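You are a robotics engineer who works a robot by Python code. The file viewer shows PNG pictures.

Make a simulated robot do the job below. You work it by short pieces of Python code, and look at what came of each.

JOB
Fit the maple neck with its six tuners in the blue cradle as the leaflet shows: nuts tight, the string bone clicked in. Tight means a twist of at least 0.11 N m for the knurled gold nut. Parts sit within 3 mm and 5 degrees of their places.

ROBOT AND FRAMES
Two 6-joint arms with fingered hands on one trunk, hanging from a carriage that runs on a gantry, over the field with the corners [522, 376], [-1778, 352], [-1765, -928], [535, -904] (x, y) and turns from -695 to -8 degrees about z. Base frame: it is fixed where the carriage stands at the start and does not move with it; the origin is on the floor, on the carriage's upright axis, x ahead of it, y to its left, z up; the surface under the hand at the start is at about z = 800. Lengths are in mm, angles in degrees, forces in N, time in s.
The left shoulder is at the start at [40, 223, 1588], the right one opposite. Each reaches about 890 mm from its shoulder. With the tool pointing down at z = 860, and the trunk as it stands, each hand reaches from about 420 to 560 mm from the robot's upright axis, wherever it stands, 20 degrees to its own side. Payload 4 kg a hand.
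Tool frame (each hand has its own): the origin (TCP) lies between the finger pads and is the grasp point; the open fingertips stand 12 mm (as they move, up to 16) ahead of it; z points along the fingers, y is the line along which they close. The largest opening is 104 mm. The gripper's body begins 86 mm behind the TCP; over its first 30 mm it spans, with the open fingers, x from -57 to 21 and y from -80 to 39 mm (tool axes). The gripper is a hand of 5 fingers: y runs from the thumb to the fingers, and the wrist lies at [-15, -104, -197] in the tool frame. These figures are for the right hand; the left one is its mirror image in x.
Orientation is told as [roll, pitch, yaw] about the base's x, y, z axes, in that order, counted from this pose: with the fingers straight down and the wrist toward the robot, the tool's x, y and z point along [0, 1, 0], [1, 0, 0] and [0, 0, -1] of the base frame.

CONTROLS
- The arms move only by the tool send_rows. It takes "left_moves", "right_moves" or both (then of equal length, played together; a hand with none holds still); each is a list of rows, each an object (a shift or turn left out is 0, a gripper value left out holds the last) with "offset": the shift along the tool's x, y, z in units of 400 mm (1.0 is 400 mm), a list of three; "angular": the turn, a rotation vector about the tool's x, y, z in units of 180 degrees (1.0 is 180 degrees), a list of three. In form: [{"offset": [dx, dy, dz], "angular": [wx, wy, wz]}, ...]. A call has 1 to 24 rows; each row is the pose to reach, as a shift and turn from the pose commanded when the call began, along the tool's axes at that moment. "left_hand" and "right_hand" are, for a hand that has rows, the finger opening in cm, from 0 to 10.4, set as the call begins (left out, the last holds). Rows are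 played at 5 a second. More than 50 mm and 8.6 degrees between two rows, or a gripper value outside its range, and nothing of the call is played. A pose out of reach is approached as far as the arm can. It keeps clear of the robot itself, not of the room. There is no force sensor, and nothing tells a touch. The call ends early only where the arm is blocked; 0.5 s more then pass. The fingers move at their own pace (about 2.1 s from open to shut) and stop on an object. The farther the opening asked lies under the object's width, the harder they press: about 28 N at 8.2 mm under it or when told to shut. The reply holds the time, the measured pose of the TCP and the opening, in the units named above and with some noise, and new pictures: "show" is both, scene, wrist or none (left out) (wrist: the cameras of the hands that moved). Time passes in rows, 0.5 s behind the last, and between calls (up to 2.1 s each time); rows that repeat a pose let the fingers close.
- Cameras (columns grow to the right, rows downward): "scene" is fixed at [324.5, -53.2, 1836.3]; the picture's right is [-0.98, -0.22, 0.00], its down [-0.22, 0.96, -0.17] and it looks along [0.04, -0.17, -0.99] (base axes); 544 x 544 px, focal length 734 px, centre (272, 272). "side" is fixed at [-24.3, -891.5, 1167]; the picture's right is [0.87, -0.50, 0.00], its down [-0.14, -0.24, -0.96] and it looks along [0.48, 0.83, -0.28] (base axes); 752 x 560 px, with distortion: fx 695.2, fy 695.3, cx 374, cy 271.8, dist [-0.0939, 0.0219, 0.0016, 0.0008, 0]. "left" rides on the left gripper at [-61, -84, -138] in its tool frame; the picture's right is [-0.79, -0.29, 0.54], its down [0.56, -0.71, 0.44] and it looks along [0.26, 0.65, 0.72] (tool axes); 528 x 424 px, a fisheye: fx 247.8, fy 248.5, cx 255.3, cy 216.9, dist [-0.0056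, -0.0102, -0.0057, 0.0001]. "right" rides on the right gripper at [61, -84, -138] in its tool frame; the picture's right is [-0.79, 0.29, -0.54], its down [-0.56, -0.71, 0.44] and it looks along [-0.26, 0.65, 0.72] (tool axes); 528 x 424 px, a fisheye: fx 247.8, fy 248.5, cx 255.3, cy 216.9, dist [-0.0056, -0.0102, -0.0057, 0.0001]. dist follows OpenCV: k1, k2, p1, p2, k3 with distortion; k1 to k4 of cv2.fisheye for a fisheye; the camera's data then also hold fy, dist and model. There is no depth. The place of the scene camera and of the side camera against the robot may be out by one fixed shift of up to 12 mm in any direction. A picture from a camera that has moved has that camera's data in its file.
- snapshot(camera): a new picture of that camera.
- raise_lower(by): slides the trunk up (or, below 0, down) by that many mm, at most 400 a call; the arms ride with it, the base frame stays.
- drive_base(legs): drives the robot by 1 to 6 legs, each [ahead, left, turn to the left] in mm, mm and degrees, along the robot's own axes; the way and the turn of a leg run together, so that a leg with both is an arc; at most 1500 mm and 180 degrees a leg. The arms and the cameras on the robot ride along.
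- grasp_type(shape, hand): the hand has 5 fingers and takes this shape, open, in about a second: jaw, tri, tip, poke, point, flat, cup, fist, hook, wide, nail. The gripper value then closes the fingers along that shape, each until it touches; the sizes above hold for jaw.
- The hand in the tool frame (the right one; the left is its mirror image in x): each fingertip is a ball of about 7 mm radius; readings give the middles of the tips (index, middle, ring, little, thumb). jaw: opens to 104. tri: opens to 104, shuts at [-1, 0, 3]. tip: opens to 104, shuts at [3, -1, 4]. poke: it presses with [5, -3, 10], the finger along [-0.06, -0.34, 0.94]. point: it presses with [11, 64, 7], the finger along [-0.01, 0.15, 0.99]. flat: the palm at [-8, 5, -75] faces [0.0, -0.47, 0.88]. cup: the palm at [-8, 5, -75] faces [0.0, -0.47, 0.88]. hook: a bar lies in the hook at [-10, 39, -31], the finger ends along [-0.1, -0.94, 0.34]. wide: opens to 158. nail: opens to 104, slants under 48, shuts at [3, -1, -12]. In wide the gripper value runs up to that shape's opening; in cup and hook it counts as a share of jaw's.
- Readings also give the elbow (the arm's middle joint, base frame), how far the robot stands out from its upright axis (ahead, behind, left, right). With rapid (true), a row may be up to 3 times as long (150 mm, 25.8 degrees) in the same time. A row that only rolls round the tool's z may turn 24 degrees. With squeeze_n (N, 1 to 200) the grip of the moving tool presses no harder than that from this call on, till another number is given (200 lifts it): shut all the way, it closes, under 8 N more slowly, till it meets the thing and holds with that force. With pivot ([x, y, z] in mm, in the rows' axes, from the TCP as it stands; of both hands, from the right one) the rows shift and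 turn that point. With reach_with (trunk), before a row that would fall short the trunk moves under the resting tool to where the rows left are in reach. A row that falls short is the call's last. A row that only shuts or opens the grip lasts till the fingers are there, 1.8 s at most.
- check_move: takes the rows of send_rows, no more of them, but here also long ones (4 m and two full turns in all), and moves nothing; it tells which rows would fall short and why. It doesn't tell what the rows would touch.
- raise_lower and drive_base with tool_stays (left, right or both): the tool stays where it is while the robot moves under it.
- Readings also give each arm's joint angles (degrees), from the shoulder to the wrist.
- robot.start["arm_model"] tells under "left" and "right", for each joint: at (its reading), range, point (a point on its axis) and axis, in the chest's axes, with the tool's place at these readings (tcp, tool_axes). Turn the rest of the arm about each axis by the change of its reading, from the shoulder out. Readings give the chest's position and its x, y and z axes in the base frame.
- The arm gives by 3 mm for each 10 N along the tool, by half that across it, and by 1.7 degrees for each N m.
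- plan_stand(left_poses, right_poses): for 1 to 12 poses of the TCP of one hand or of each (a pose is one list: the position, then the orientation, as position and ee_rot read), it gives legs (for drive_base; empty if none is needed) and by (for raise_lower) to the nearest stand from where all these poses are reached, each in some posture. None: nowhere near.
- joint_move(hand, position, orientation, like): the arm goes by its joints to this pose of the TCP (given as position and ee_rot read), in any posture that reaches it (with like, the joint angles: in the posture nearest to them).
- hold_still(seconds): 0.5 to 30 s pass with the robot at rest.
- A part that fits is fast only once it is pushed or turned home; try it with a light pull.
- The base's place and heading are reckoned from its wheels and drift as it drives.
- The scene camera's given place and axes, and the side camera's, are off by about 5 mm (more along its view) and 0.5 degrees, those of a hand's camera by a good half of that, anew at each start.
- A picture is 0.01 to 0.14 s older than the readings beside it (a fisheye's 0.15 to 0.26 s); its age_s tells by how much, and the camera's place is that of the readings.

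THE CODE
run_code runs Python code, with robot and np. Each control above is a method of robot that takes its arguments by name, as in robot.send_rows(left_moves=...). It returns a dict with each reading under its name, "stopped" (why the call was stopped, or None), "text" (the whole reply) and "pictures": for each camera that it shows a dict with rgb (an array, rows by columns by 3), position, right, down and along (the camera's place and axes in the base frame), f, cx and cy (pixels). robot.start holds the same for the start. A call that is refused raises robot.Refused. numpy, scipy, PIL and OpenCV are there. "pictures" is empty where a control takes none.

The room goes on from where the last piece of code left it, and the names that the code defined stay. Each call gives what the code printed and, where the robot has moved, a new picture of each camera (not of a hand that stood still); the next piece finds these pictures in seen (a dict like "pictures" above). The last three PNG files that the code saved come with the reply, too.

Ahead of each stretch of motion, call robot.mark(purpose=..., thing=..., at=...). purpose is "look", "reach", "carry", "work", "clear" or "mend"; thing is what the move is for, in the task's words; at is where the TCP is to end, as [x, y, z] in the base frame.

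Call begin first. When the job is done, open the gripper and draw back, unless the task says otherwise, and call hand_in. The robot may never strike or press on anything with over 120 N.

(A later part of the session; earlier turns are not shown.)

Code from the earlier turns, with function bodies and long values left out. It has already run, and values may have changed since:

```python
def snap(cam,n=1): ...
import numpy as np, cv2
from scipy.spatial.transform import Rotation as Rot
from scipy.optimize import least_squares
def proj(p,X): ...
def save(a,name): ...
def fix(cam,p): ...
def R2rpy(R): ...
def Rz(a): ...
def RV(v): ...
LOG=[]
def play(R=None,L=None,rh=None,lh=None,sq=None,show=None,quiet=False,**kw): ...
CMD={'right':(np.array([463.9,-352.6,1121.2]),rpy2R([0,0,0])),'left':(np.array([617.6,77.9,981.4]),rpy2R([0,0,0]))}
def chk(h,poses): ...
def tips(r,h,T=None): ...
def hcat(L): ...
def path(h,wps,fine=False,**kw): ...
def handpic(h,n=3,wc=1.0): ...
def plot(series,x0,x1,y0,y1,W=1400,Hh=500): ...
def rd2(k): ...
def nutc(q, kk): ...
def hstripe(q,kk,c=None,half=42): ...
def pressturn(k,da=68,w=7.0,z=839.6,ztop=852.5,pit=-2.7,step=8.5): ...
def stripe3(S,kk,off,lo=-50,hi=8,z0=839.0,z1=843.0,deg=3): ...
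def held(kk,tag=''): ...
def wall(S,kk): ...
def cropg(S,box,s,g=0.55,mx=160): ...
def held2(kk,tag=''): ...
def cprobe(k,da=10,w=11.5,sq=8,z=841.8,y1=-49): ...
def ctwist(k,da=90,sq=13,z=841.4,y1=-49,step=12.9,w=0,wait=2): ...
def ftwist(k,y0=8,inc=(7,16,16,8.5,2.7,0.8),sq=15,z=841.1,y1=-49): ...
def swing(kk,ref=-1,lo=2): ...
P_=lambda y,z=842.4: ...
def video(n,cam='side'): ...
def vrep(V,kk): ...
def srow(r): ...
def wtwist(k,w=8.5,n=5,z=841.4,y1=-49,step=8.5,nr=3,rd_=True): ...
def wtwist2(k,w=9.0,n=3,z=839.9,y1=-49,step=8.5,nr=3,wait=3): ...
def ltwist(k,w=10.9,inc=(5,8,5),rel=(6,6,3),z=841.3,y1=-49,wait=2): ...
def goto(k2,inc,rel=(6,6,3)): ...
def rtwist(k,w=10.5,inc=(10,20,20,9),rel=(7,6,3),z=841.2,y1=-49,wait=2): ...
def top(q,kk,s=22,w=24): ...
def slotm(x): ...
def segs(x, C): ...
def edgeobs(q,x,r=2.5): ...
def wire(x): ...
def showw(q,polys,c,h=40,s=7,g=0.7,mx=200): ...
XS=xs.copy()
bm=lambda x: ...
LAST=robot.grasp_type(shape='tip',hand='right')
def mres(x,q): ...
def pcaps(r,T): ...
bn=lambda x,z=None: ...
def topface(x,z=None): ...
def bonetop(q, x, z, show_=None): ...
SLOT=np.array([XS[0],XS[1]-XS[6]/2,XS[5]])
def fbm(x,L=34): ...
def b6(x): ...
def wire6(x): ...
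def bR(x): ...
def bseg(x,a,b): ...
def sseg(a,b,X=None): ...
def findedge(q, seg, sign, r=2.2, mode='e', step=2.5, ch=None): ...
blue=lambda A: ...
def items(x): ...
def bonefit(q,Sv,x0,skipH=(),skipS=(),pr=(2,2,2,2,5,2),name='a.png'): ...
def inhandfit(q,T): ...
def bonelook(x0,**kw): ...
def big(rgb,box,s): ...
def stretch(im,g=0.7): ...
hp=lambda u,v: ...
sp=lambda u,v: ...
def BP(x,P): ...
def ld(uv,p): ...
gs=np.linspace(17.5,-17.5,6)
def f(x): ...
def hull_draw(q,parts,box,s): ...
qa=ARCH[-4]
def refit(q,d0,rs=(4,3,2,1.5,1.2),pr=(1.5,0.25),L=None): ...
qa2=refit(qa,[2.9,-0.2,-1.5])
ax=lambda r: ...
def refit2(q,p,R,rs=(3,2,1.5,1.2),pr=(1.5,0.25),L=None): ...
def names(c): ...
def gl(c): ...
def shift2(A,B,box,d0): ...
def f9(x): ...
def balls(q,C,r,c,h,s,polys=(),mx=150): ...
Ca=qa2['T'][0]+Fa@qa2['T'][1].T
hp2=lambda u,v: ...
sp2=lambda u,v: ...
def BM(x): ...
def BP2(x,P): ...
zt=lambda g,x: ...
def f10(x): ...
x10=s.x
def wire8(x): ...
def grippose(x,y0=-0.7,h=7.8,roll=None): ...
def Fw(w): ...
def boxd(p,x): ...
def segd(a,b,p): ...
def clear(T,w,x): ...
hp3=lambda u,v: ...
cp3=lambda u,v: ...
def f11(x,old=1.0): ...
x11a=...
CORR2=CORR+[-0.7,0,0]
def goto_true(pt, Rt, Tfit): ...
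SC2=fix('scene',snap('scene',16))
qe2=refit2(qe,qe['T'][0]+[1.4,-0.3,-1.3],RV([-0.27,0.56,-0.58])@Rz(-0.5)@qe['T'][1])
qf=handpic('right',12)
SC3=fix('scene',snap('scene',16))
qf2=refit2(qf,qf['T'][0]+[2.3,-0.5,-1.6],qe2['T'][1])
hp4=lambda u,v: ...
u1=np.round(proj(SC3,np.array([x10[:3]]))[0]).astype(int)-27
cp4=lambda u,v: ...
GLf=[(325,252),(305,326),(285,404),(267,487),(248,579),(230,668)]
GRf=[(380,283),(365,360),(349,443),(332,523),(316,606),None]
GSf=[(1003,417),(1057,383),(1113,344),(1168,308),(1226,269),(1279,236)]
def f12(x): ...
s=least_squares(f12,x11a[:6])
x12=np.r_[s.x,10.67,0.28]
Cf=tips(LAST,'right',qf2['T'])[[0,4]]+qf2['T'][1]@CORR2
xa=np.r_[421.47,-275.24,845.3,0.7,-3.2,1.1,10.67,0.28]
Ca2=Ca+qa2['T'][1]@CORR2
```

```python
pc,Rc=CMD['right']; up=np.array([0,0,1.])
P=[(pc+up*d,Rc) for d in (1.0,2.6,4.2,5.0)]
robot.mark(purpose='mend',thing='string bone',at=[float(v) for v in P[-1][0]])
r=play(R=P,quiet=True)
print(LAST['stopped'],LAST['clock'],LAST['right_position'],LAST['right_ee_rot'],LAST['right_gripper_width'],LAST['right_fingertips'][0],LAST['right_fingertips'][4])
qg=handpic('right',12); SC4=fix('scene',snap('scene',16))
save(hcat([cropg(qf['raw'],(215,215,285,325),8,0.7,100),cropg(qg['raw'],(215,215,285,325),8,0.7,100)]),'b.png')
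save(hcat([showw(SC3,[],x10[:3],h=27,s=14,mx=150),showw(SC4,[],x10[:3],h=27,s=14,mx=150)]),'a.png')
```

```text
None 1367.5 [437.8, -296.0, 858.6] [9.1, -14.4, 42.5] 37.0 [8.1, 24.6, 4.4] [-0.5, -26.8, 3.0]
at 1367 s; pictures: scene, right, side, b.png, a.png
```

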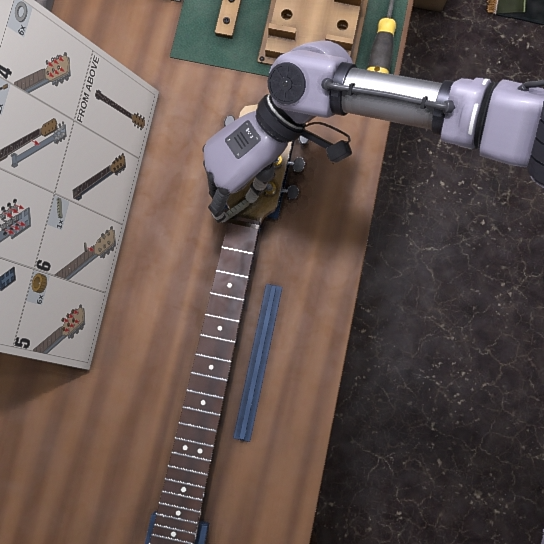

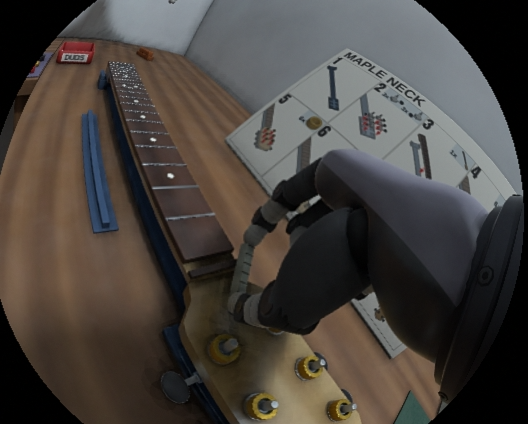

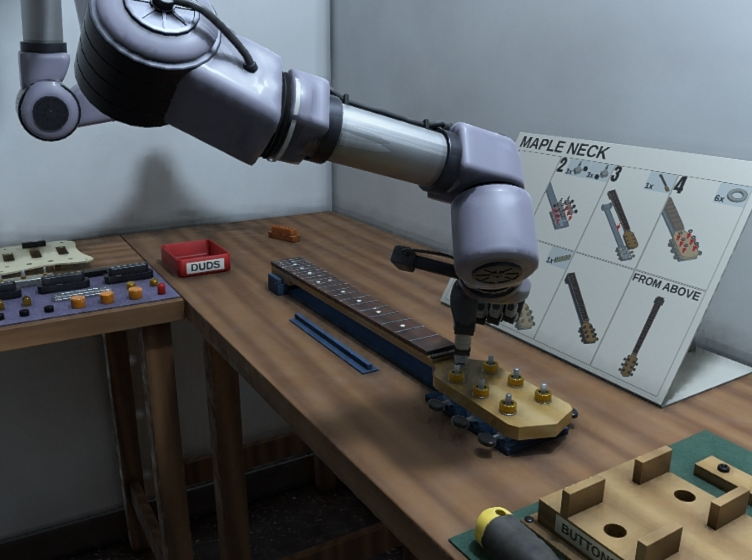

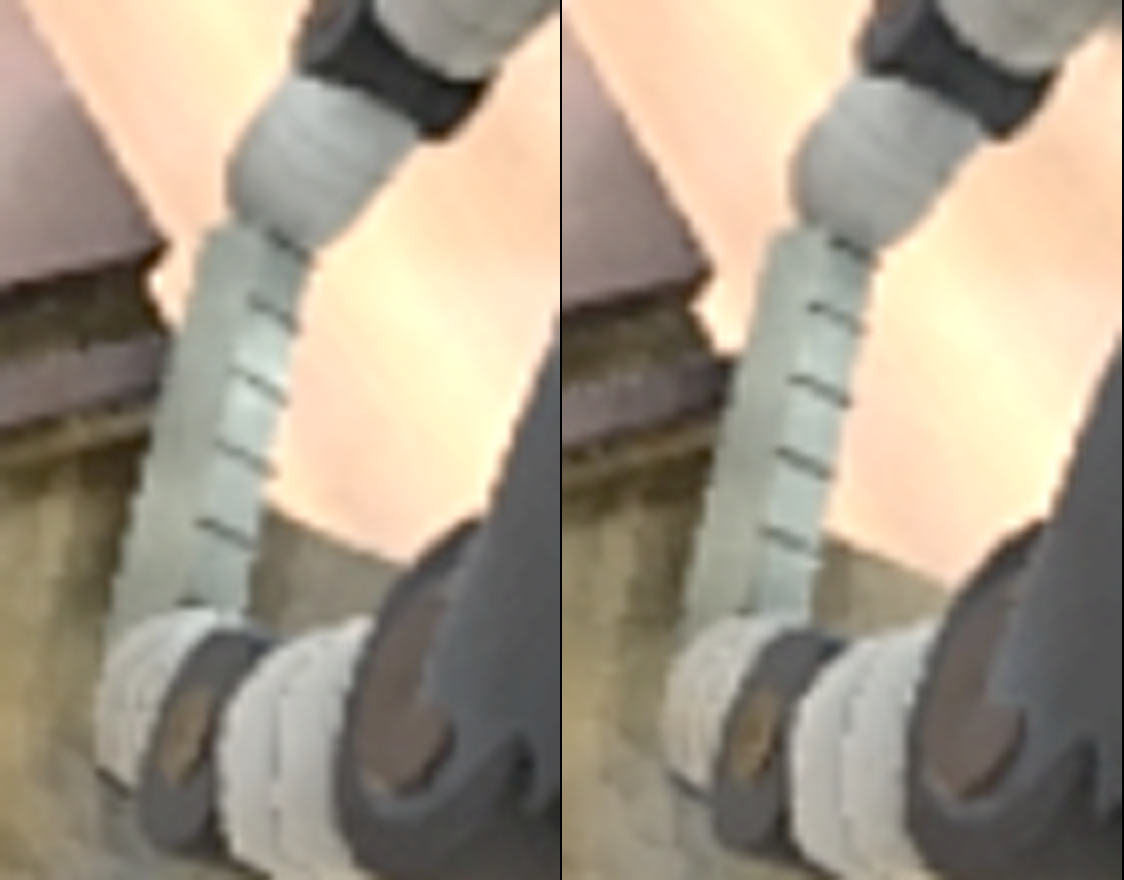

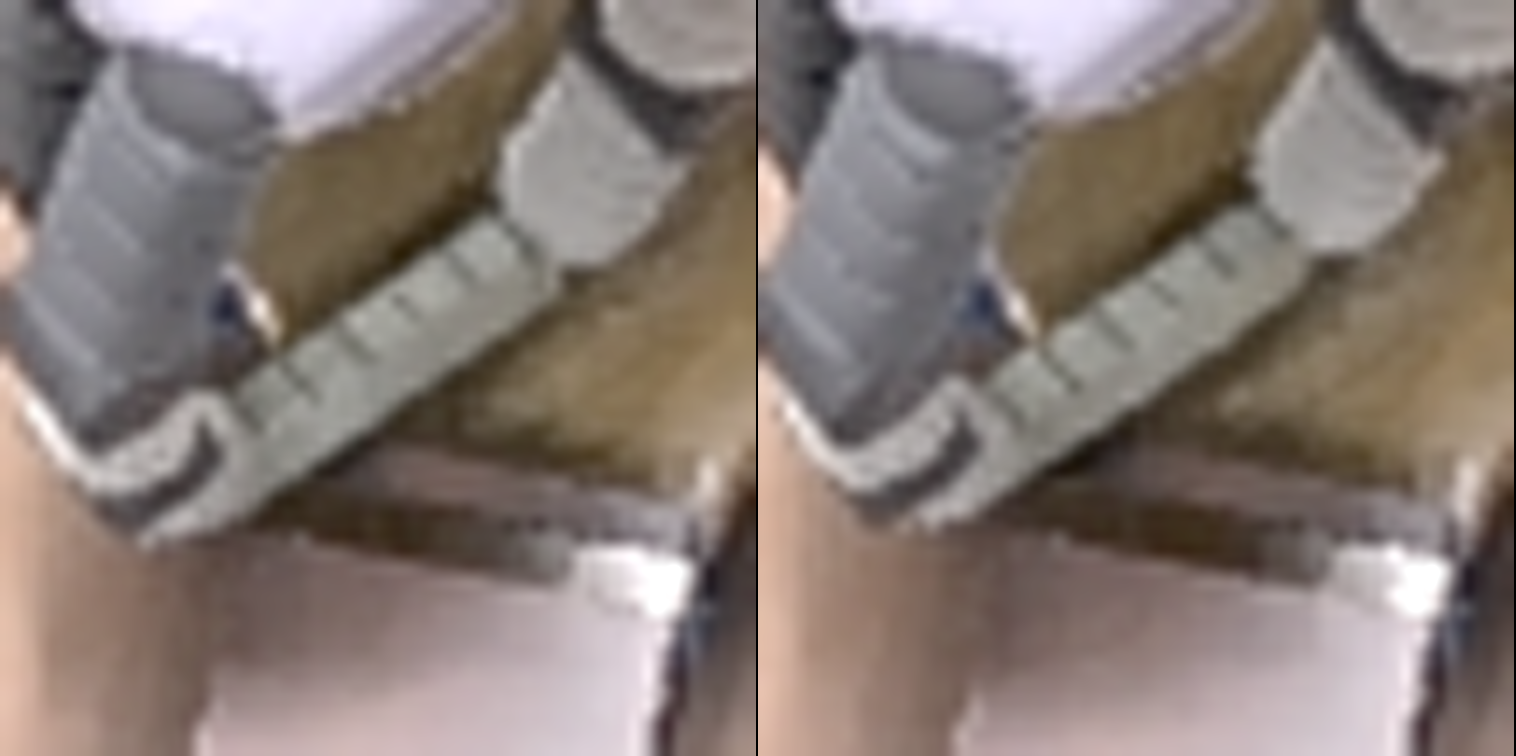

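```python
Tf=qf2['T']; Hb=((x12[:3]-Tf[0])@Tf[1]+[0,-0.6,0],Tf[1].T@BM(x12))   # bone in the (camera-fitted) tool frame
pc,Rc=CMD['right']; dRt=Rc.T@Tf[1]; print(Hb[0],np.degrees(Rot.from_matrix(dRt).as_rotvec()))
Eerr=np.array([3.1,-1.8,-1.55])
def cmd_for_bone(pb,Rb,E=Eerr,dRt=dRt,H=Hb):
    Rt=Rb@H[1].T; return pb-Rt@H[0]-E,Rt@dRt.T
def bone_of_cmd(T,E=Eerr,dRt=dRt,H=Hb):
    Rt=T[1]@dRt; return T[0]+E+Rt@H[0],Rt@H[1]
G=cmd_for_bone(SLOT+[0,0,8.0],Rz(XS[2])); print(G[0],R2rpy(G[1]))
Gm=cmd_for_bone(np.array([429.,-283.,852.5]),Rz(30)@RV([5,-5,0]))
P=path('right',[Gm,G],v=7,w=6.5,blend=5,fine=True); print(len(P),chk('right',P))
def ground(p):
    y=p[1]-SLOT[1]
    return 846.4 if y>3.5 else 844.1 if y>-8.4 else max(835.5,840.75+(y+8.4)*0.3)
for T in [CMD['right']]+P:
    pb,Rb=bone_of_cmd(T); C=np.array([[a,b,0] for a in np.linspace(-21.1,21.1,15) for b in(-2.9,2.9)])@Rb.T+pb
    print(pb.round(1),round(min(c[2]-ground(c) for c in C),1),np.round(R2rpy(T[1]),1))
```

```text
[ 5.48 -1.95 11.15] [0.3  0.93 1.38]
[ 419.75 -278.31  861.93] [-6.41 -0.47 -7.2 ]
10 every row is in reach
[ 434.9 -289.3  845.9] 4.0 [  9.1 -14.2  42.7]
[ 433.7 -287.9  847.3] 4.5 [  7.3 -11.9  38.4]
[ 432.2 -286.3  848.9] 5.9 [ 4.9 -9.4 33.4]
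[ 430.8 -284.7  850.6] 6.9 [ 2.4 -7.1 28.2]
[ 429.2 -283.2  852.2] 7.8 [-0.3 -5.1 23. ]
[ 427.7 -281.6  851.8] 6.9 [-1.6 -3.8 17. ]
[ 426.1 -279.9  851. ] 5.7 [-2.7 -2.7 10.7]
[ 424.6 -278.3  850.2] 4.5 [-3.9 -1.8  4.5]
[ 423.  -276.8  849.4] 3.4 [-5.2 -1.  -1.8]
[ 421.7 -275.6  848.8] 4.7 [-6.3 -0.5 -6.9]
[ 421.6 -275.5  848.7] 4.6 [-6.4 -0.5 -7.2]
at 1367 s; pictures: scene, side
```

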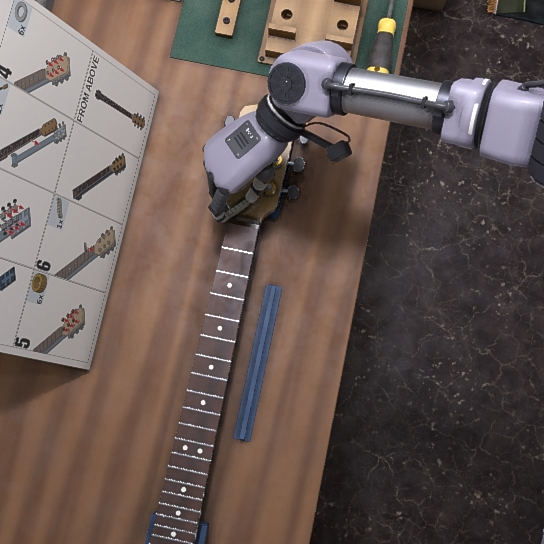

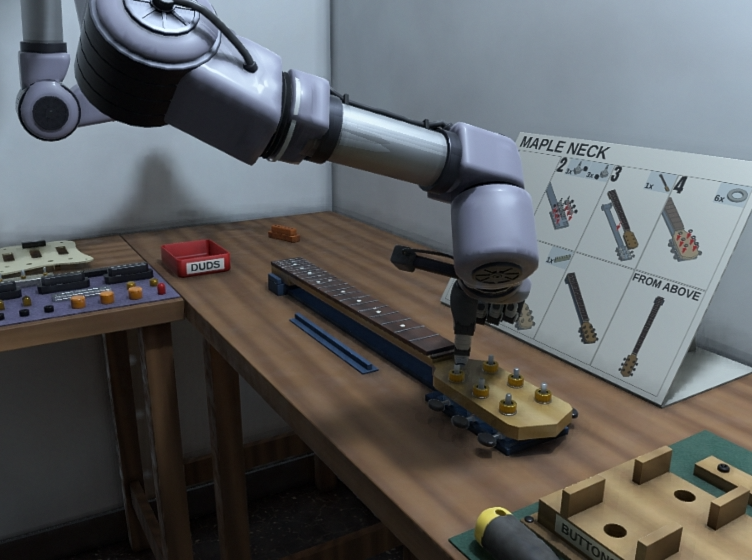

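```python
G=cmd_for_bone(SLOT+[0,0,8.5],Rz(XS[2]))
Gm=cmd_for_bone(np.array([429.,-283.,854.5]),Rz(30)@RV([5,-5,0]))
P=path('right',[Gm,G],v=7,w=6.5,blend=5,fine=True)
robot.mark(purpose='carry',thing='string bone',at=[float(v) for v in G[0]])
r=play(R=P,quiet=True)
print(LAST['stopped'],LAST['clock'],LAST['right_position'],LAST['right_ee_rot'],LAST['right_gripper_width'],LAST['right_fingertips'][0],LAST['right_fingertips'][4])
qh=handpic('right',14); S14=fix('side',snap('side',16))
qh2=refit2(qh,CMD['right'][0]+Eerr,CMD['right'][1]@dRt)
z9=bonefit(qh2,S14,np.r_[SLOT+[0,0,8.5],XS[2],0,0],skipH=(9,),skipS=(3,))
save(hcat([cropg(qh['raw'],(205,215,290,325),8,0.7,120),cropg(S14,(405,315,485,375),12,0.7,150)]),'b.png')
```

```text
None 1369.7 [422.4, -281.0, 864.0] [-6.8, -0.6, -7.5] 35.8 [8.1, 24.6, 4.4] [0.4, -26.6, 2.7]
camfit [ 0.29  0.25 -0.48 -0.76  0.2   0.53] [0.11 0.46 0.26 0.15 0.21 0.08] 0.74 tcp-cmd [ 3.39 -1.55 -2.03]
Traceback (most recent call last):
  File "code426", line 9, in <module>
    z9=bonefit(qh2,S14,np.r_[SLOT+[0,0,8.5],XS[2],0,0],skipH=(9,),skipS=(3,))
  File "code391", line 7, in bonefit
    H,S=items(z[:6]); obs=[]
        ~~~~~^^^^^^^
  File "code389", line 23, in items
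    H+=[('s',sseg((hw+.02,2,zt),(hw+0.5,40,zt)),0,'e',None),('s',sseg((-18,0,zt),(18,0,zt)),0,'e',None),('s',sseg((-hw-.05,4,zf),(-hw-0.5,40,zf)),0,'e',None)]
             ~~~~^^^^^^^^^^^^^^^^^^^^^^^^^^^^^^
  File "code389", line 5, in sseg
    X=XS if X is None else X; o=np.array([X[0],X[1],0]); return (Rz(X[2])@np.array(a,float)+o,Rz(X[2])@np.array(b,float)+o)
                                                                          ~~~~~~~~^^^^^^^^^
TypeError: float() argument must be a string or a real number, not 'function'
at 1370 s; pictures: scene, right, side
```

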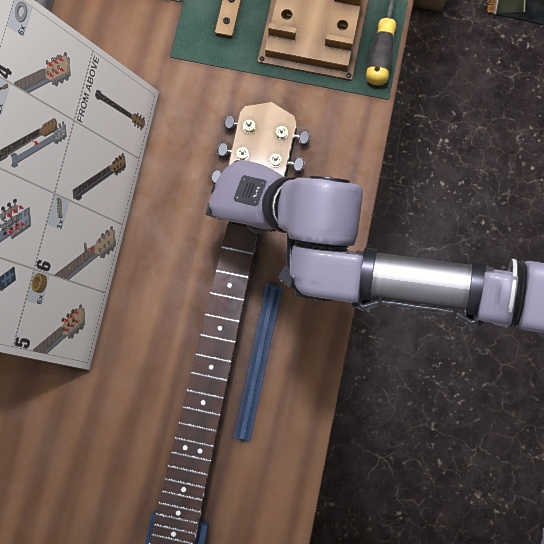

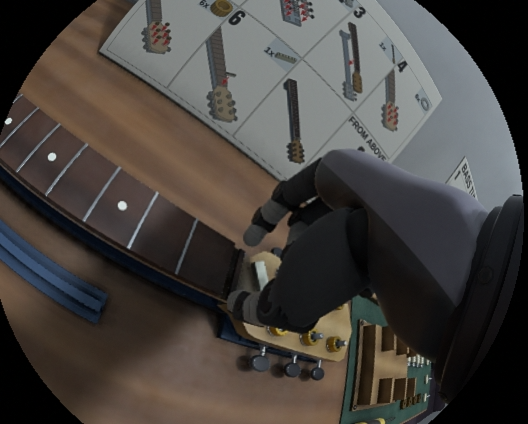

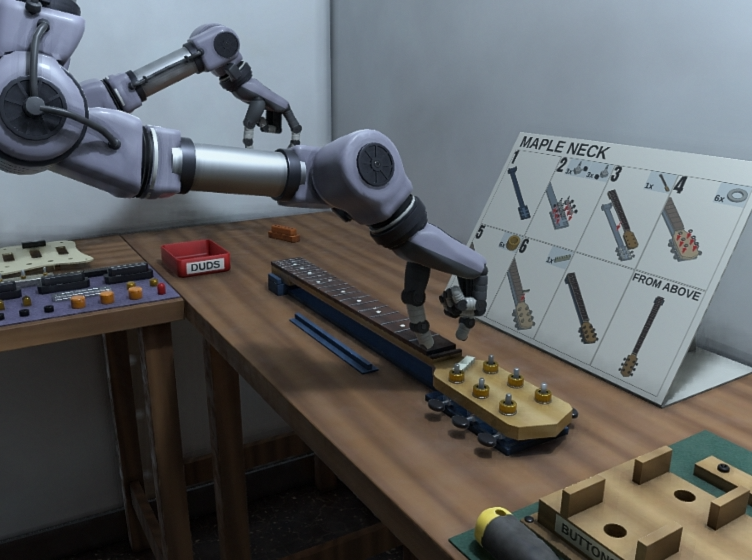

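```python
ztop=lambda g,x:x[6]-x[7]*(g/21.1)**2
zt=XS[4]
def wire8(x):
    P=BP2(x,[[a*21.1,b*2.92,c] for a in(-1,1) for b in(-1,1) for c in(0,ztop(21.1,x))])
    G=[BP2(x,[[g,-2.92,ztop(g,x)],[g,2.92,ztop(g,x)]]) for g in gs]
    return [P[[a,b]] for a,b in [(0,1),(2,3),(4,5),(6,7),(0,2),(1,3),(4,6),(5,7),(0,4),(2,6)]]+G
qh=handpic('right',14); S14=fix('side',snap('side',20))
stretch(big(S14['rgb'],(425,335,505,395),16)).save('a.png'); stretch(big(qh['raw']['rgb'],(215,225,315,345),8)).save('b.png')
```

```text
at 1370 s; pictures: a.png, b.png
```

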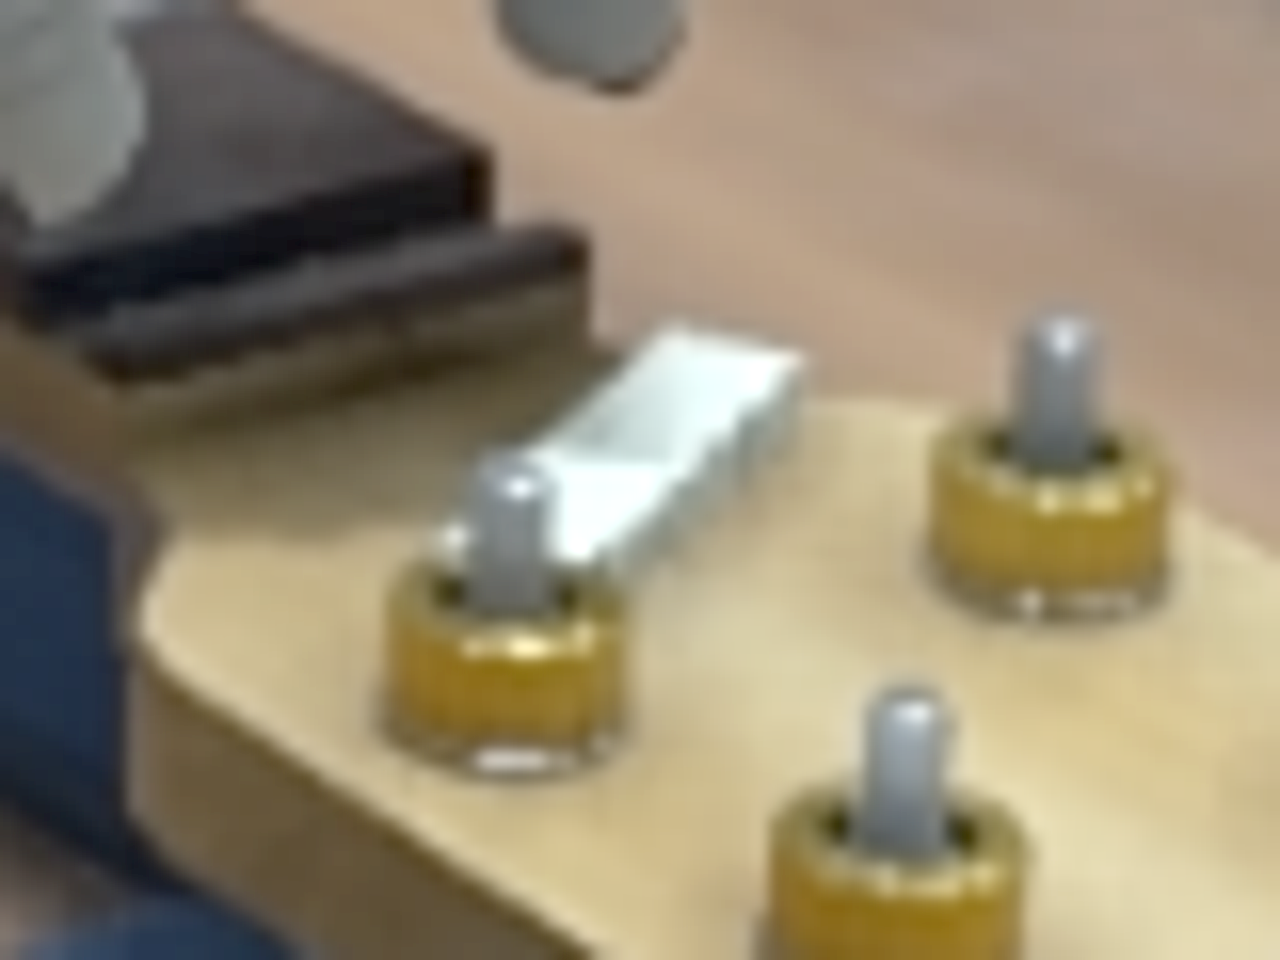

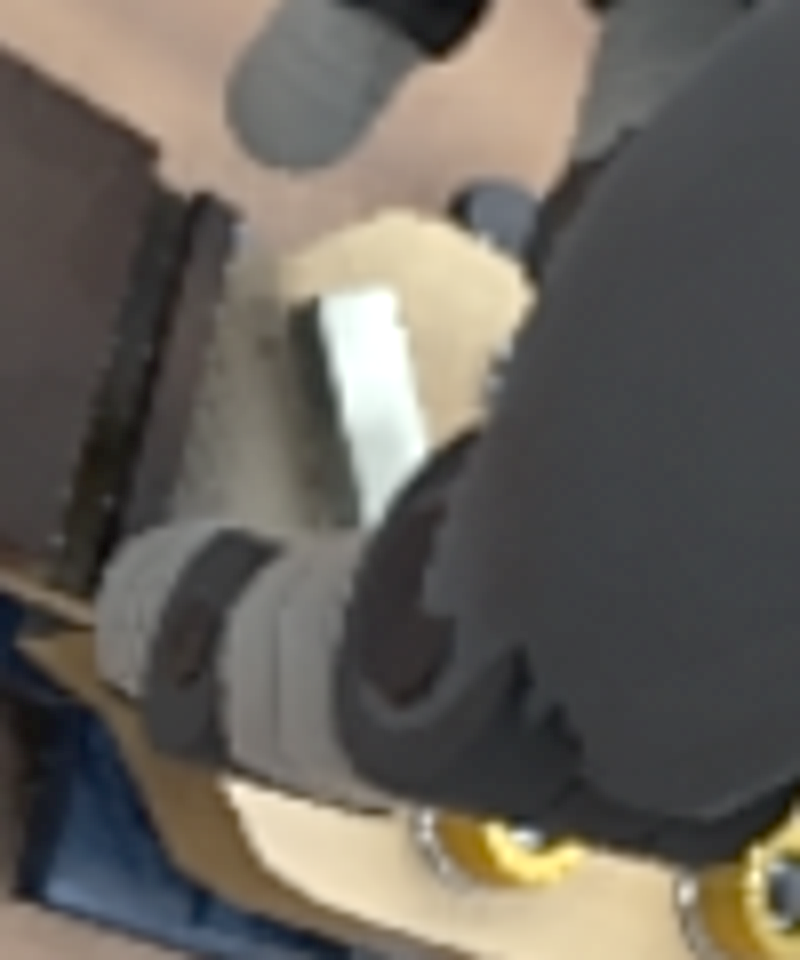

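```python
print(len(LOG),list(LOG[-1][0].keys()))
for i,(a,b) in enumerate(LOG):
    if i>150: break
    h='right' if ('R' in a and a['R']) or 'right_moves' in a or a.get('rh') is not None else None
    F=b.get('right_fingertips')
    print(i,round(b.get('clock',0)),b.get('right_shape'),b.get('right_position'),b.get('right_ee_rot'),b.get('right_gripper_width'),{k:v for k,v in a.items() if not isinstance(v,(list,tuple)) and v is not None},F[0] if F else '',F[4] if F else '')
```

```text
-26.7, 3.4]
71 128 tri [422.5, -236.7, 881.5] [0.0, -0.7, 0.5] 37.1 {} [7.7, 25.8, 3.4] [-0.3, -26.7, 3.4]
72 130 tri [421.9, -234.8, 866.1] [0.1, -1.1, 0.5] 37.1 {} [7.7, 25.8, 3.4] [-0.3, -26.7, 3.4]
73 131 tri [420.8, -236.5, 859.1] [0.1, -1.1, 0.5] 37.1 {} [7.7, 25.8, 3.4] [-0.3, -26.7, 3.4]
74 133 tri [422.5, -236.6, 844.5] [0.1, -1.1, 0.5] 37.1 {} [7.7, 25.8, 3.4] [-0.3, -26.7, 3.4]
75 136 tri [422.4, -235.9, 842.2] [0.1, -1.1, 0.5] 60.3 {} [8.6, 36.8, 3.9] [-0.5, -37.3, 3.3]
76 138 tri [300.0, -207.5, 909.1] [-12.1, -0.2, 48.1] 60.3 {} [8.6, 36.8, 3.9] [-0.5, -37.3, 3.3]
77 149 tip [360.5, -7.6, 891.7] [-15.6, -7.8, 33.3] 24.2 {} [6.9, 16.9, 4.4] [-0.8, -20.4, 3.0]
78 152 tip [361.3, -7.8, 818.2] [-15.6, -7.6, 32.9] 26.3 {} [6.9, 19.1, 3.9] [-0.8, -20.4, 3.0]
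79 154 tip [361.9, -7.4, 819.2] [-15.6, -7.7, 32.9] 11.7 {} [6.2, 10.5, 4.1] [-0.5, -10.8, 1.9]
80 155 tip [358.0, -8.4, 825.6] [-15.6, -7.6, 32.9] 11.0 {} [6.3, 12.0, 4.4] [0.3, -12.7, 3.2]
81 159 tip [377.3, -137.2, 883.7] [0.1, -0.1, -89.6] 28.1 {} [6.9, 19.7, 4.1] [-0.1, -22.0, 2.1]
82 163 nail [376.4, -22.0, 853.5] [0.0, -0.1, -89.5] 28.6 {} [7.7, 19.1, -11.3] [0.5, -22.1, -12.1]
83 165 nail [377.6, -21.3, 802.8] [3.1, 0.5, -97.9] 28.2 {} [7.7, 20.2, -12.0] [0.8, -22.4, -12.9]
84 166 nail [376.5, -22.8, 796.6] [3.1, 0.6, -97.8] 28.2 {} [7.7, 20.2, -12.0] [0.8, -22.4, -12.9]
85 168 nail [376.8, -23.2, 796.7] [3.1, 0.6, -97.9] 9.8 {} [7.0, 10.0, -11.6] [0.4, -16.3, -13.5]
86 170 nail [377.1, -24.5, 851.3] [3.1, 0.6, -97.9] 7.9 {} [7.8, 9.0, -10.5] [0.6, -15.8, -12.1]
87 172 nail [452.1, -421.3, 855.3] [6.4, -1.7, -61.8] 7.8 {} [7.8, 9.0, -10.5] [0.7, -15.8, -12.6]
88 174 nail [444.1, -422.7, 837.0] [5.7, 0.3, -61.6] 7.7 {} [7.8, 9.0, -10.5] [0.7, -15.8, -12.6]
89 175 nail [444.2, -420.0, 831.2] [5.7, 0.3, -61.6] 7.7 {} [7.8, 9.0, -10.5] [-0.2, -15.2, -13.2]
90 178 nail [445.7, -419.9, 861.5] [5.7, 0.2, -61.6] 27.0 {} [8.0, 19.9, -11.2] [-0.1, -20.7, -13.0]
91 181 nail [357.8, -44.3, 815.8] [0.3, -0.1, -102.9] 23.1 {} [8.0, 17.7, -11.8] [0.8, -19.7, -12.7]
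92 182 nail [359.7, -40.9, 807.1] [0.3, 0.0, -102.9] 23.1 {} [8.0, 17.7, -11.8] [0.8, -19.7, -12.7]
93 182 nail [359.4, -41.8, 807.4] [0.4, 0.0, -103.0] 23.0 {} [8.0, 17.7, -11.8] [0.8, -19.7, -12.7]
94 183 nail [359.5, -42.0, 807.6] [0.4, 0.0, -103.0] 13.7 {} [6.5, 11.8, -11.3] [1.2, -15.1, -12.4]
95 187 nail [442.7, -375.8, 853.8] [0.1, 0.1, -61.9] 9.5 {} [6.7, 9.9, -11.7] [-1.1, -15.0, -12.9]
96 188 nail [445.4, -379.1, 836.5] [0.0, 0.0, -61.9] 9.5 {} [6.7, 9.9, -11.7] [-1.1, -15.0, -12.9]
97 189 nail [443.7, -379.9, 832.9] [0.1, 0.1, -61.9] 9.5 {} [6.7, 9.9, -11.7] [1.2, -14.3, -13.2]
98 192 nail [443.2, -380.4, 863.1] [0.0, 0.0, -61.9] 23.4 {} [8.6, 18.5, -11.4] [0.4, -20.2, -12.5]
99 195 nail [358.3, -81.9, 816.2] [-0.1, -0.1, -103.1] 23.4 {} [8.6, 18.5, -11.4] [0.4, -20.2, -12.5]
100 196 nail [359.2, -80.8, 806.6] [-0.1, -0.1, -103.1] 23.8 {} [7.6, 18.3, -11.5] [1.2, -20.2, -12.4]
101 197 nail [359.3, -81.0, 806.2] [-0.1, -0.1, -103.1] 11.5 {} [7.5, 9.2, -12.1] [-0.4, -15.4, -13.2]
102 200 nail [444.0, -338.7, 851.6] [0.0, 0.0, -62.2] 10.7 {} [7.5, 9.2, -12.1] [-0.4, -15.4, -13.2]
103 202 nail [442.6, -336.1, 838.5] [0.0, -0.1, -62.2] 10.7 {} [7.5, 9.2, -12.1] [-0.4, -15.4, -13.2]
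104 202 nail [442.2, -337.8, 833.6] [0.0, -0.1, -62.2] 10.7 {} [7.5, 9.2, -12.1] [-0.4, -15.4, -13.2]
105 203 nail [444.3, -336.5, 832.8] [0.0, -0.1, -62.2] 10.7 {} [7.5, 9.2, -12.1] [-0.4, -15.4, -13.2]
106 206 nail [444.1, -336.5, 862.3] [0.0, -0.1, -62.2] 23.3 {} [8.5, 17.7, -12.5] [0.0, -20.4, -13.0]
107 208 nail [360.7, -115.3, 817.3] [0.1, -0.1, -102.8] 23.3 {} [8.5, 17.7, -12.5] [0.0, -20.4, -13.0]
108 209 nail [358.1, -115.5, 805.8] [0.2, -0.2, -102.8] 24.1 {} [8.5, 17.7, -12.5] [0.0, -20.4, -13.0]
109 211 nail [358.0, -115.5, 805.4] [0.1, -0.1, -102.8] 13.3 {} [6.9, 10.6, -12.3] [0.4, -15.9, -13.6]
110 214 nail [395.5, -422.5, 853.4] [0.0, 0.0, -62.1] 0.0 {} [6.7, 3.0, -12.2] [0.2, -7.1, -12.3]
111 218 nail [392.4, -317.5, 837.7] [0.3, 0.0, -158.1] 21.3 {} [8.0, 17.4, -11.7] [0.3, -19.0, -12.6]
112 219 nail [393.5, -319.0, 828.3] [0.4, -0.1, -158.1] 23.9 {} [8.0, 17.4, -11.7] [0.2, -20.7, -13.1]
113 220 nail [393.4, -319.2, 828.3] [0.4, -0.1, -158.1] 12.6 {} [7.0, 12.1, -12.0] [-0.7, -15.4, -12.8]
114 222 nail [394.8, -330.8, 855.2] [0.2, 0.0, -158.1] 11.3 {} [6.8, 11.0, -10.6] [-0.7, -15.4, -12.8]
115 223 nail [396.0, -330.8, 835.5] [0.2, 0.0, -158.1] 11.3 {} [6.8, 11.0, -10.6] [-0.7, -15.4, -12.8]
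116 224 nail [395.2, -334.5, 831.6] [0.2, 0.0, -158.1] 11.3 {} [6.8, 11.0, -10.6] [-0.7, -15.4, -12.8]
117 226 nail [396.2, -331.7, 861.6] [0.4, 0.1, -158.0] 23.1 {} [8.3, 17.9, -11.0] [0.2, -19.1, -13.8]
118 229 nail [359.8, -152.4, 816.8] [0.1, -0.3, -103.1] 23.1 {} [8.3, 17.9, -11.0] [0.2, -19.1, -13.8]
119 230 nail [358.6, -152.6, 805.2] [0.3, -0.4, -103.2] 24.3 {} [8.0, 17.9, -12.2] [0.2, -19.1, -13.8]
120 231 nail [358.9, -152.6, 804.8] [0.2, -0.2, -103.1] 12.3 {} [7.2, 12.0, -11.7] [1.3, -15.5, -14.7]
121 234 nail [397.5, -420.4, 853.1] [0.1, 0.1, -62.0] 10.4 {} [7.3, 9.8, -11.8] [-0.3, -15.7, -13.0]
122 235 nail [396.4, -421.6, 836.0] [0.0, 0.0, -62.1] 9.7 {} [6.9, 10.0, -11.0] [1.8, -14.7, -12.4]
123 236 nail [395.7, -421.9, 832.3] [0.0, 0.0, -62.1] 9.7 {} [6.9, 10.0, -11.0] [1.8, -14.7, -12.4]
124 238 nail [395.7, -421.0, 862.2] [0.0, 0.0, -62.1] 24.9 {} [8.1, 18.9, -11.8] [0.7, -20.6, -12.3]
125 241 nail [358.0, -187.0, 817.7] [0.0, -0.1, -103.1] 24.9 {} [8.1, 18.9, -11.8] [0.7, -20.6, -12.3]
126 242 nail [360.8, -187.3, 805.8] [0.1, -0.1, -103.1] 25.4 {} [7.9, 17.3, -11.9] [0.7, -20.6, -12.3]
127 243 nail [360.5, -187.2, 805.6] [0.1, -0.1, -103.1] 13.0 {} [7.0, 10.5, -11.7] [1.1, -16.0, -14.3]
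128 246 nail [395.2, -376.9, 853.2] [0.1, -0.1, -62.2] 0.0 {} [6.5, 4.7, -11.5] [1.0, -6.7, -12.3]
129 249 nail [401.2, -354.3, 836.8] [0.0, -0.5, -20.0] 21.0 {} [7.8, 17.8, -11.6] [0.7, -19.7, -13.4]
130 250 nail [399.6, -353.7, 829.2] [0.0, -0.5, -20.0] 21.8 {} [8.2, 18.0, -12.2] [0.4, -20.4, -13.3]
131 251 nail [400.1, -354.4, 828.7] [0.0, -0.5, -20.0] 10.8 {} [7.4, 10.4, -11.2] [1.0, -15.0, -13.2]
132 253 nail [398.4, -377.8, 852.7] [0.0, -0.5, -20.0] 9.4 {} [7.4, 10.4, -11.2] [-0.2, -15.0, -12.6]
133 254 nail [400.0, -380.4, 835.5] [0.0, -0.5, -20.0] 9.4 {} [7.4, 10.4, -11.2] [-0.2, -15.0, -12.6]
134 255 nail [399.4, -380.9, 833.1] [0.0, -0.5, -20.0] 9.4 {} [7.4, 10.4, -11.2] [-0.2, -15.0, -12.6]
135 258 nail [396.4, -381.2, 862.4] [-0.1, -0.5, -20.0] 24.1 {} [7.3, 17.7, -11.6] [0.0, -20.3, -12.6]
136 261 nail [314.8, 140.2, 853.1] [-0.2, -2.9, 65.0] 24.5 {} [8.1, 19.5, -12.2] [0.0, -20.3, -12.6]
137 265 tri [315.5, 143.2, 827.2] [-0.1, -2.9, 65.0] 28.0 {} [6.7, 21.3, 3.6] [-0.8, -21.3, 2.6]
138 266 tri [313.6, 140.0, 813.8] [0.1, -1.6, 65.0] 28.0 {} [6.7, 21.3, 3.6] [-0.8, -21.3, 2.6]
139 269 tri [313.0, 140.5, 815.4] [0.1, -1.6, 65.0] 8.9 {} [6.0, 9.0, 2.8] [0.6, -6.0, 1.3]
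140 270 tri [311.7, 140.6, 827.6] [0.1, -1.6, 65.0] 6.8 {} [6.6, 9.5, 3.3] [0.7, -7.3, 2.1]
141 271 tri [311.6, 141.1, 823.3] [0.1, -1.6, 64.9] 25.7 {} [7.2, 19.9, 4.1] [0.2, -21.0, 3.4]
142 274 nail [319.9, 141.4, 808.9] [0.0, 0.0, 64.9] 26.5 {} [8.3, 18.7, -11.7] [-0.5, -22.2, -12.4]
143 275 nail [320.5, 142.7, 793.4] [0.0, 0.0, 64.9] 25.9 {} [7.6, 18.8, -12.1] [0.5, -21.4, -13.3]
144 276 nail [320.4, 142.7, 792.9] [0.0, 0.0, 64.9] 12.6 {} [7.1, 11.2, -12.0] [0.6, -16.1, -13.9]
145 277 nail [318.9, 144.4, 810.8] [0.0, 0.0, 64.9] 11.1 {} [7.1, 11.2, -12.0] [0.2, -15.6, -12.5]
146 281 nail [402.5, -333.9, 853.2] [0.1, -0.1, 34.9] 11.1 {} [7.1, 11.2, -12.0] [0.2, -15.6, -12.5]
147 282 nail [400.5, -335.4, 834.2] [0.0, -0.1, 34.9] 11.2 {} [6.6, 10.1, -11.8] [1.5, -16.0, -12.4]
148 285 nail [402.4, -333.2, 863.2] [0.0, 0.0, 34.9] 26.9 {} [7.8, 18.6, -11.8] [0.7, -21.0, -13.2]
149 288 nail [344.6, 48.6, 807.4] [-0.3, 0.2, 41.8] 26.9 {} [7.8, 18.6, -11.8] [0.7, -21.0, -13.2]
150 289 nail [344.0, 51.3, 793.9] [-0.4, 0.0, 41.7] 27.0 {} [7.8, 18.6, -11.8] [0.7, -21.0, -13.2]
at 1370 s; pictures: none, as the robot has not moved
```

```python
for i,(a,b) in enumerate(LOG):
    if i>70: break
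    F=b.get('right_fingertips')
    if i>=40: print(i,round(b.get('clock',0)),b.get('right_shape'),b.get('right_position'),b.get('right_ee_rot'),b.get('right_gripper_width'),F[0] if F else '',F[4] if F else '')
print(LOG[-1][0])
qh2=refit2(qh,CMD['right'][0]+Eerr,CMD['right'][1]@dRt)
hp5=lambda u,v:np.array([215+(u+0.5)/8-0.5,225+(v+0.5)/8-0.5]); sp5=lambda u,v:np.array([425+(u+0.5)/16-0.5,335+(v+0.5)/16-0.5])
def xl(p): return np.r_[p[0],p[1],p[3],p[2],90,0,10.67,0.28]
def f13(p):
    x=xl(p); o=[]
    for P_b,uv in (([21.1,2.92,0],(320,296)),([21.1,2.92,10.4],(392,285)),([21.1,-2.92,0],(291,308))): o+=list(proj(qh2,BP2(x,[P_b]))[0]-hp5(*uv))
    e=proj(qh2,BP2(x,[[-21,2.92,0],[21,2.92,0]])); o+=[2*ld(e,hp5(365,525)),2*ld(e,hp5(343,415))]
    e=proj(qh2,BP2(x,[[-21,2.92,10.6],[21,2.92,10.6]])); o+=[2*ld(e,hp5(425,440))]
    for P_b,uv in (([21.1,2.92,0],(668,325)),([21.1,2.92,10.4],(806,352)),([21.1,-2.92,10.4],(800,425))): o+=list(proj(S14,BP2(x,[P_b]))[0]-sp5(*uv))
    e=proj(S14,BP2(x,[[-21,2.92,0],[21,2.92,0]])); o+=[2*ld(e,sp5(432,542))]
    e=proj(S14,BP2(x,[[-21,2.92,10.6],[21,2.92,10.6]])); o+=[2*ld(e,sp5(598,555))]
    return np.array(o)
s=least_squares(f13,[425,-312,37,838.4]); x13=xl(s.x); print(x13,s.fun.round(1))
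print(BP2(x13,[[a,2.92,c] for a in(21.1,-21.1) for c in(0,10.4)]).round(1))
save(hcat([showw(qh2,wire8(x13),x13[:3],h=50,s=7,mx=170),showw(S14,wire8(x13),x13[:3],h=32,s=12,mx=170)]),'a.png')
```

```text
40 70 tri [352.6, -347.9, 824.3] [0.1, 0.2, -47.0] 0.0 [6.1, 8.3, 4.0] [0.1, -9.2, 3.0]
41 71 tri [304.9, -412.4, 812.9] [0.1, 0.2, -47.0] 0.0 [6.1, 8.3, 4.0] [0.1, -9.2, 3.0]
42 73 tri [304.6, -412.0, 812.6] [0.1, 0.2, -47.0] 26.6 [6.7, 21.4, 4.3] [-0.3, -21.9, 3.0]
43 75 tri [322.9, -286.1, 859.5] [0.0, -5.2, 3.7] 23.1 [7.0, 18.7, 3.4] [0.3, -20.3, 2.4]
44 76 tri [324.1, -288.4, 829.1] [0.1, -5.2, 4.3] 23.1 [7.0, 18.7, 3.4] [0.3, -20.3, 2.4]
45 78 tri [322.1, -288.6, 829.2] [0.1, -5.1, 4.3] 1.7 [5.8, 9.2, 3.8] [-0.3, -7.6, 3.4]
46 80 tri [398.0, -415.7, 844.4] [-4.6, -9.2, 3.9] 1.6 [5.8, 9.2, 3.8] [-0.3, -7.0, 3.6]
47 81 tri [396.0, -416.5, 842.4] [-3.8, -10.7, -2.5] 1.6 [5.8, 9.2, 3.8] [-0.3, -7.0, 3.6]
48 84 tri [396.4, -417.1, 836.2] [3.3, -7.7, -1.9] 2.1 [5.8, 9.2, 3.8] [-0.3, -8.4, 2.8]
49 86 tri [396.3, -416.9, 836.2] [3.3, -7.7, -1.9] 16.8 [6.8, 14.8, 4.3] [-0.7, -14.8, 2.7]
50 87 tri [393.1, -395.4, 878.0] [2.2, -6.9, -0.5] 16.2 [6.8, 14.8, 4.3] [-1.0, -15.2, 2.8]
51 88 tri [379.2, -225.3, 864.6] [0.1, -5.0, 8.9] 23.0 [6.8, 19.5, 4.0] [0.2, -19.3, 3.2]
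52 90 tri [382.0, -224.9, 828.4] [0.1, -5.1, 8.9] 23.0 [6.8, 19.5, 4.0] [0.2, -19.3, 3.2]
53 91 tri [381.8, -224.8, 827.9] [0.1, -5.1, 8.9] 0.1 [5.4, 4.7, 4.4] [1.2, -9.9, 2.8]
54 93 tri [396.7, -373.2, 847.4] [-3.5, -11.2, 0.5] 0.1 [5.4, 4.7, 4.4] [1.2, -9.9, 2.8]
55 95 tri [398.3, -372.9, 840.7] [-4.1, -11.4, 5.0] 0.1 [5.4, 4.7, 4.4] [0.2, -9.7, 3.0]
56 97 tri [397.8, -375.7, 837.5] [1.2, -6.7, 3.6] 0.1 [5.4, 4.7, 4.4] [0.2, -9.7, 3.0]
57 100 tri [397.9, -375.9, 837.5] [1.1, -6.7, 3.6] 18.0 [7.0, 14.9, 3.8] [-0.5, -17.4, 3.2]
58 100 tri [393.1, -361.6, 880.0] [0.8, -6.3, 5.1] 17.9 [7.0, 14.9, 3.8] [0.3, -15.8, 3.1]
59 102 tri [313.1, -191.8, 862.5] [-0.1, -4.9, 26.2] 25.1 [7.3, 19.2, 4.5] [-0.6, -19.5, 2.5]
60 104 tri [314.4, -189.9, 828.1] [0.0, -5.0, 26.2] 25.1 [7.3, 19.2, 4.5] [-0.6, -19.5, 2.5]
61 105 tri [314.3, -189.7, 828.2] [0.0, -4.9, 26.2] 2.4 [6.2, 5.6, 4.0] [0.4, -10.8, 2.6]
62 108 tri [395.7, -334.2, 845.7] [-2.1, 0.1, 113.8] 2.5 [5.0, 5.3, 3.3] [0.0, -10.8, 1.3]
63 110 tri [395.8, -332.8, 842.6] [-2.4, -1.7, 126.7] 3.1 [6.5, 5.5, 2.5] [0.0, -10.8, 1.3]
64 113 tri [396.6, -335.7, 836.9] [-3.7, -7.8, 125.1] 2.2 [5.8, 5.9, 3.6] [-0.2, -9.3, 2.4]
65 115 tri [396.1, -335.8, 836.8] [-3.6, -7.7, 125.1] 19.0 [7.0, 16.3, 5.2] [1.0, -17.7, 3.4]
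66 116 tri [396.8, -333.2, 882.0] [-3.7, -7.5, 116.6] 18.8 [7.0, 16.3, 5.2] [1.0, -17.7, 3.4]
67 121 tri [533.3, -237.3, 849.2] [0.1, -1.2, 1.0] 62.0 [8.6, 38.0, 4.4] [-0.2, -40.6, 3.3]
68 122 tri [534.2, -235.0, 824.6] [0.1, -1.3, 1.1] 62.0 [8.6, 38.0, 4.4] [-0.2, -40.6, 3.3]
69 124 tri [534.3, -234.9, 824.6] [0.1, -1.2, 1.0] 37.6 [8.0, 27.3, 4.0] [-0.3, -26.7, 3.4]
70 125 tri [531.0, -237.1, 838.2] [0.1, -1.2, 1.0] 37.3 [7.7, 25.8, 3.4] [-0.3, -26.7, 3.4]
{'right': (array([ 419.75, -278.31,  862.43]), array([[ 0.13,  0.99, -0.01],
       [ 0.99, -0.13, -0.11],
       [-0.11,  0.01, -0.99]])), 'left': (array([ 480.72,  385.71, 1011.3 ]), array([[-0.,  1.,  0.],
       [ 1.,  0.,  0.],
       [ 0.,  0., -1.]]))}
camfit [ 0.36  0.36 -0.49 -0.82  0.25  0.54] [0.11 0.48 0.26 0.15 0.21 0.08] 0.74 tcp-cmd [ 3.46 -1.44 -2.04]
[ 423.19 -304.53  837.03   29.29   90.      0.     10.67    0.28] [-0.4 -0.4 -0.   0.1 -1.2 -0.2 -0.6 -0.1 -0.7 -0.   0.8 -0.4  0.9 -0.3  1.   0.2  0.6]
[[ 441.6 -294.2  840. ]
 [ 446.7 -303.3  840. ]
 [ 404.8 -314.9  840. ]
 [ 409.9 -323.9  840. ]]
at 1370 s; pictures: a.png
```

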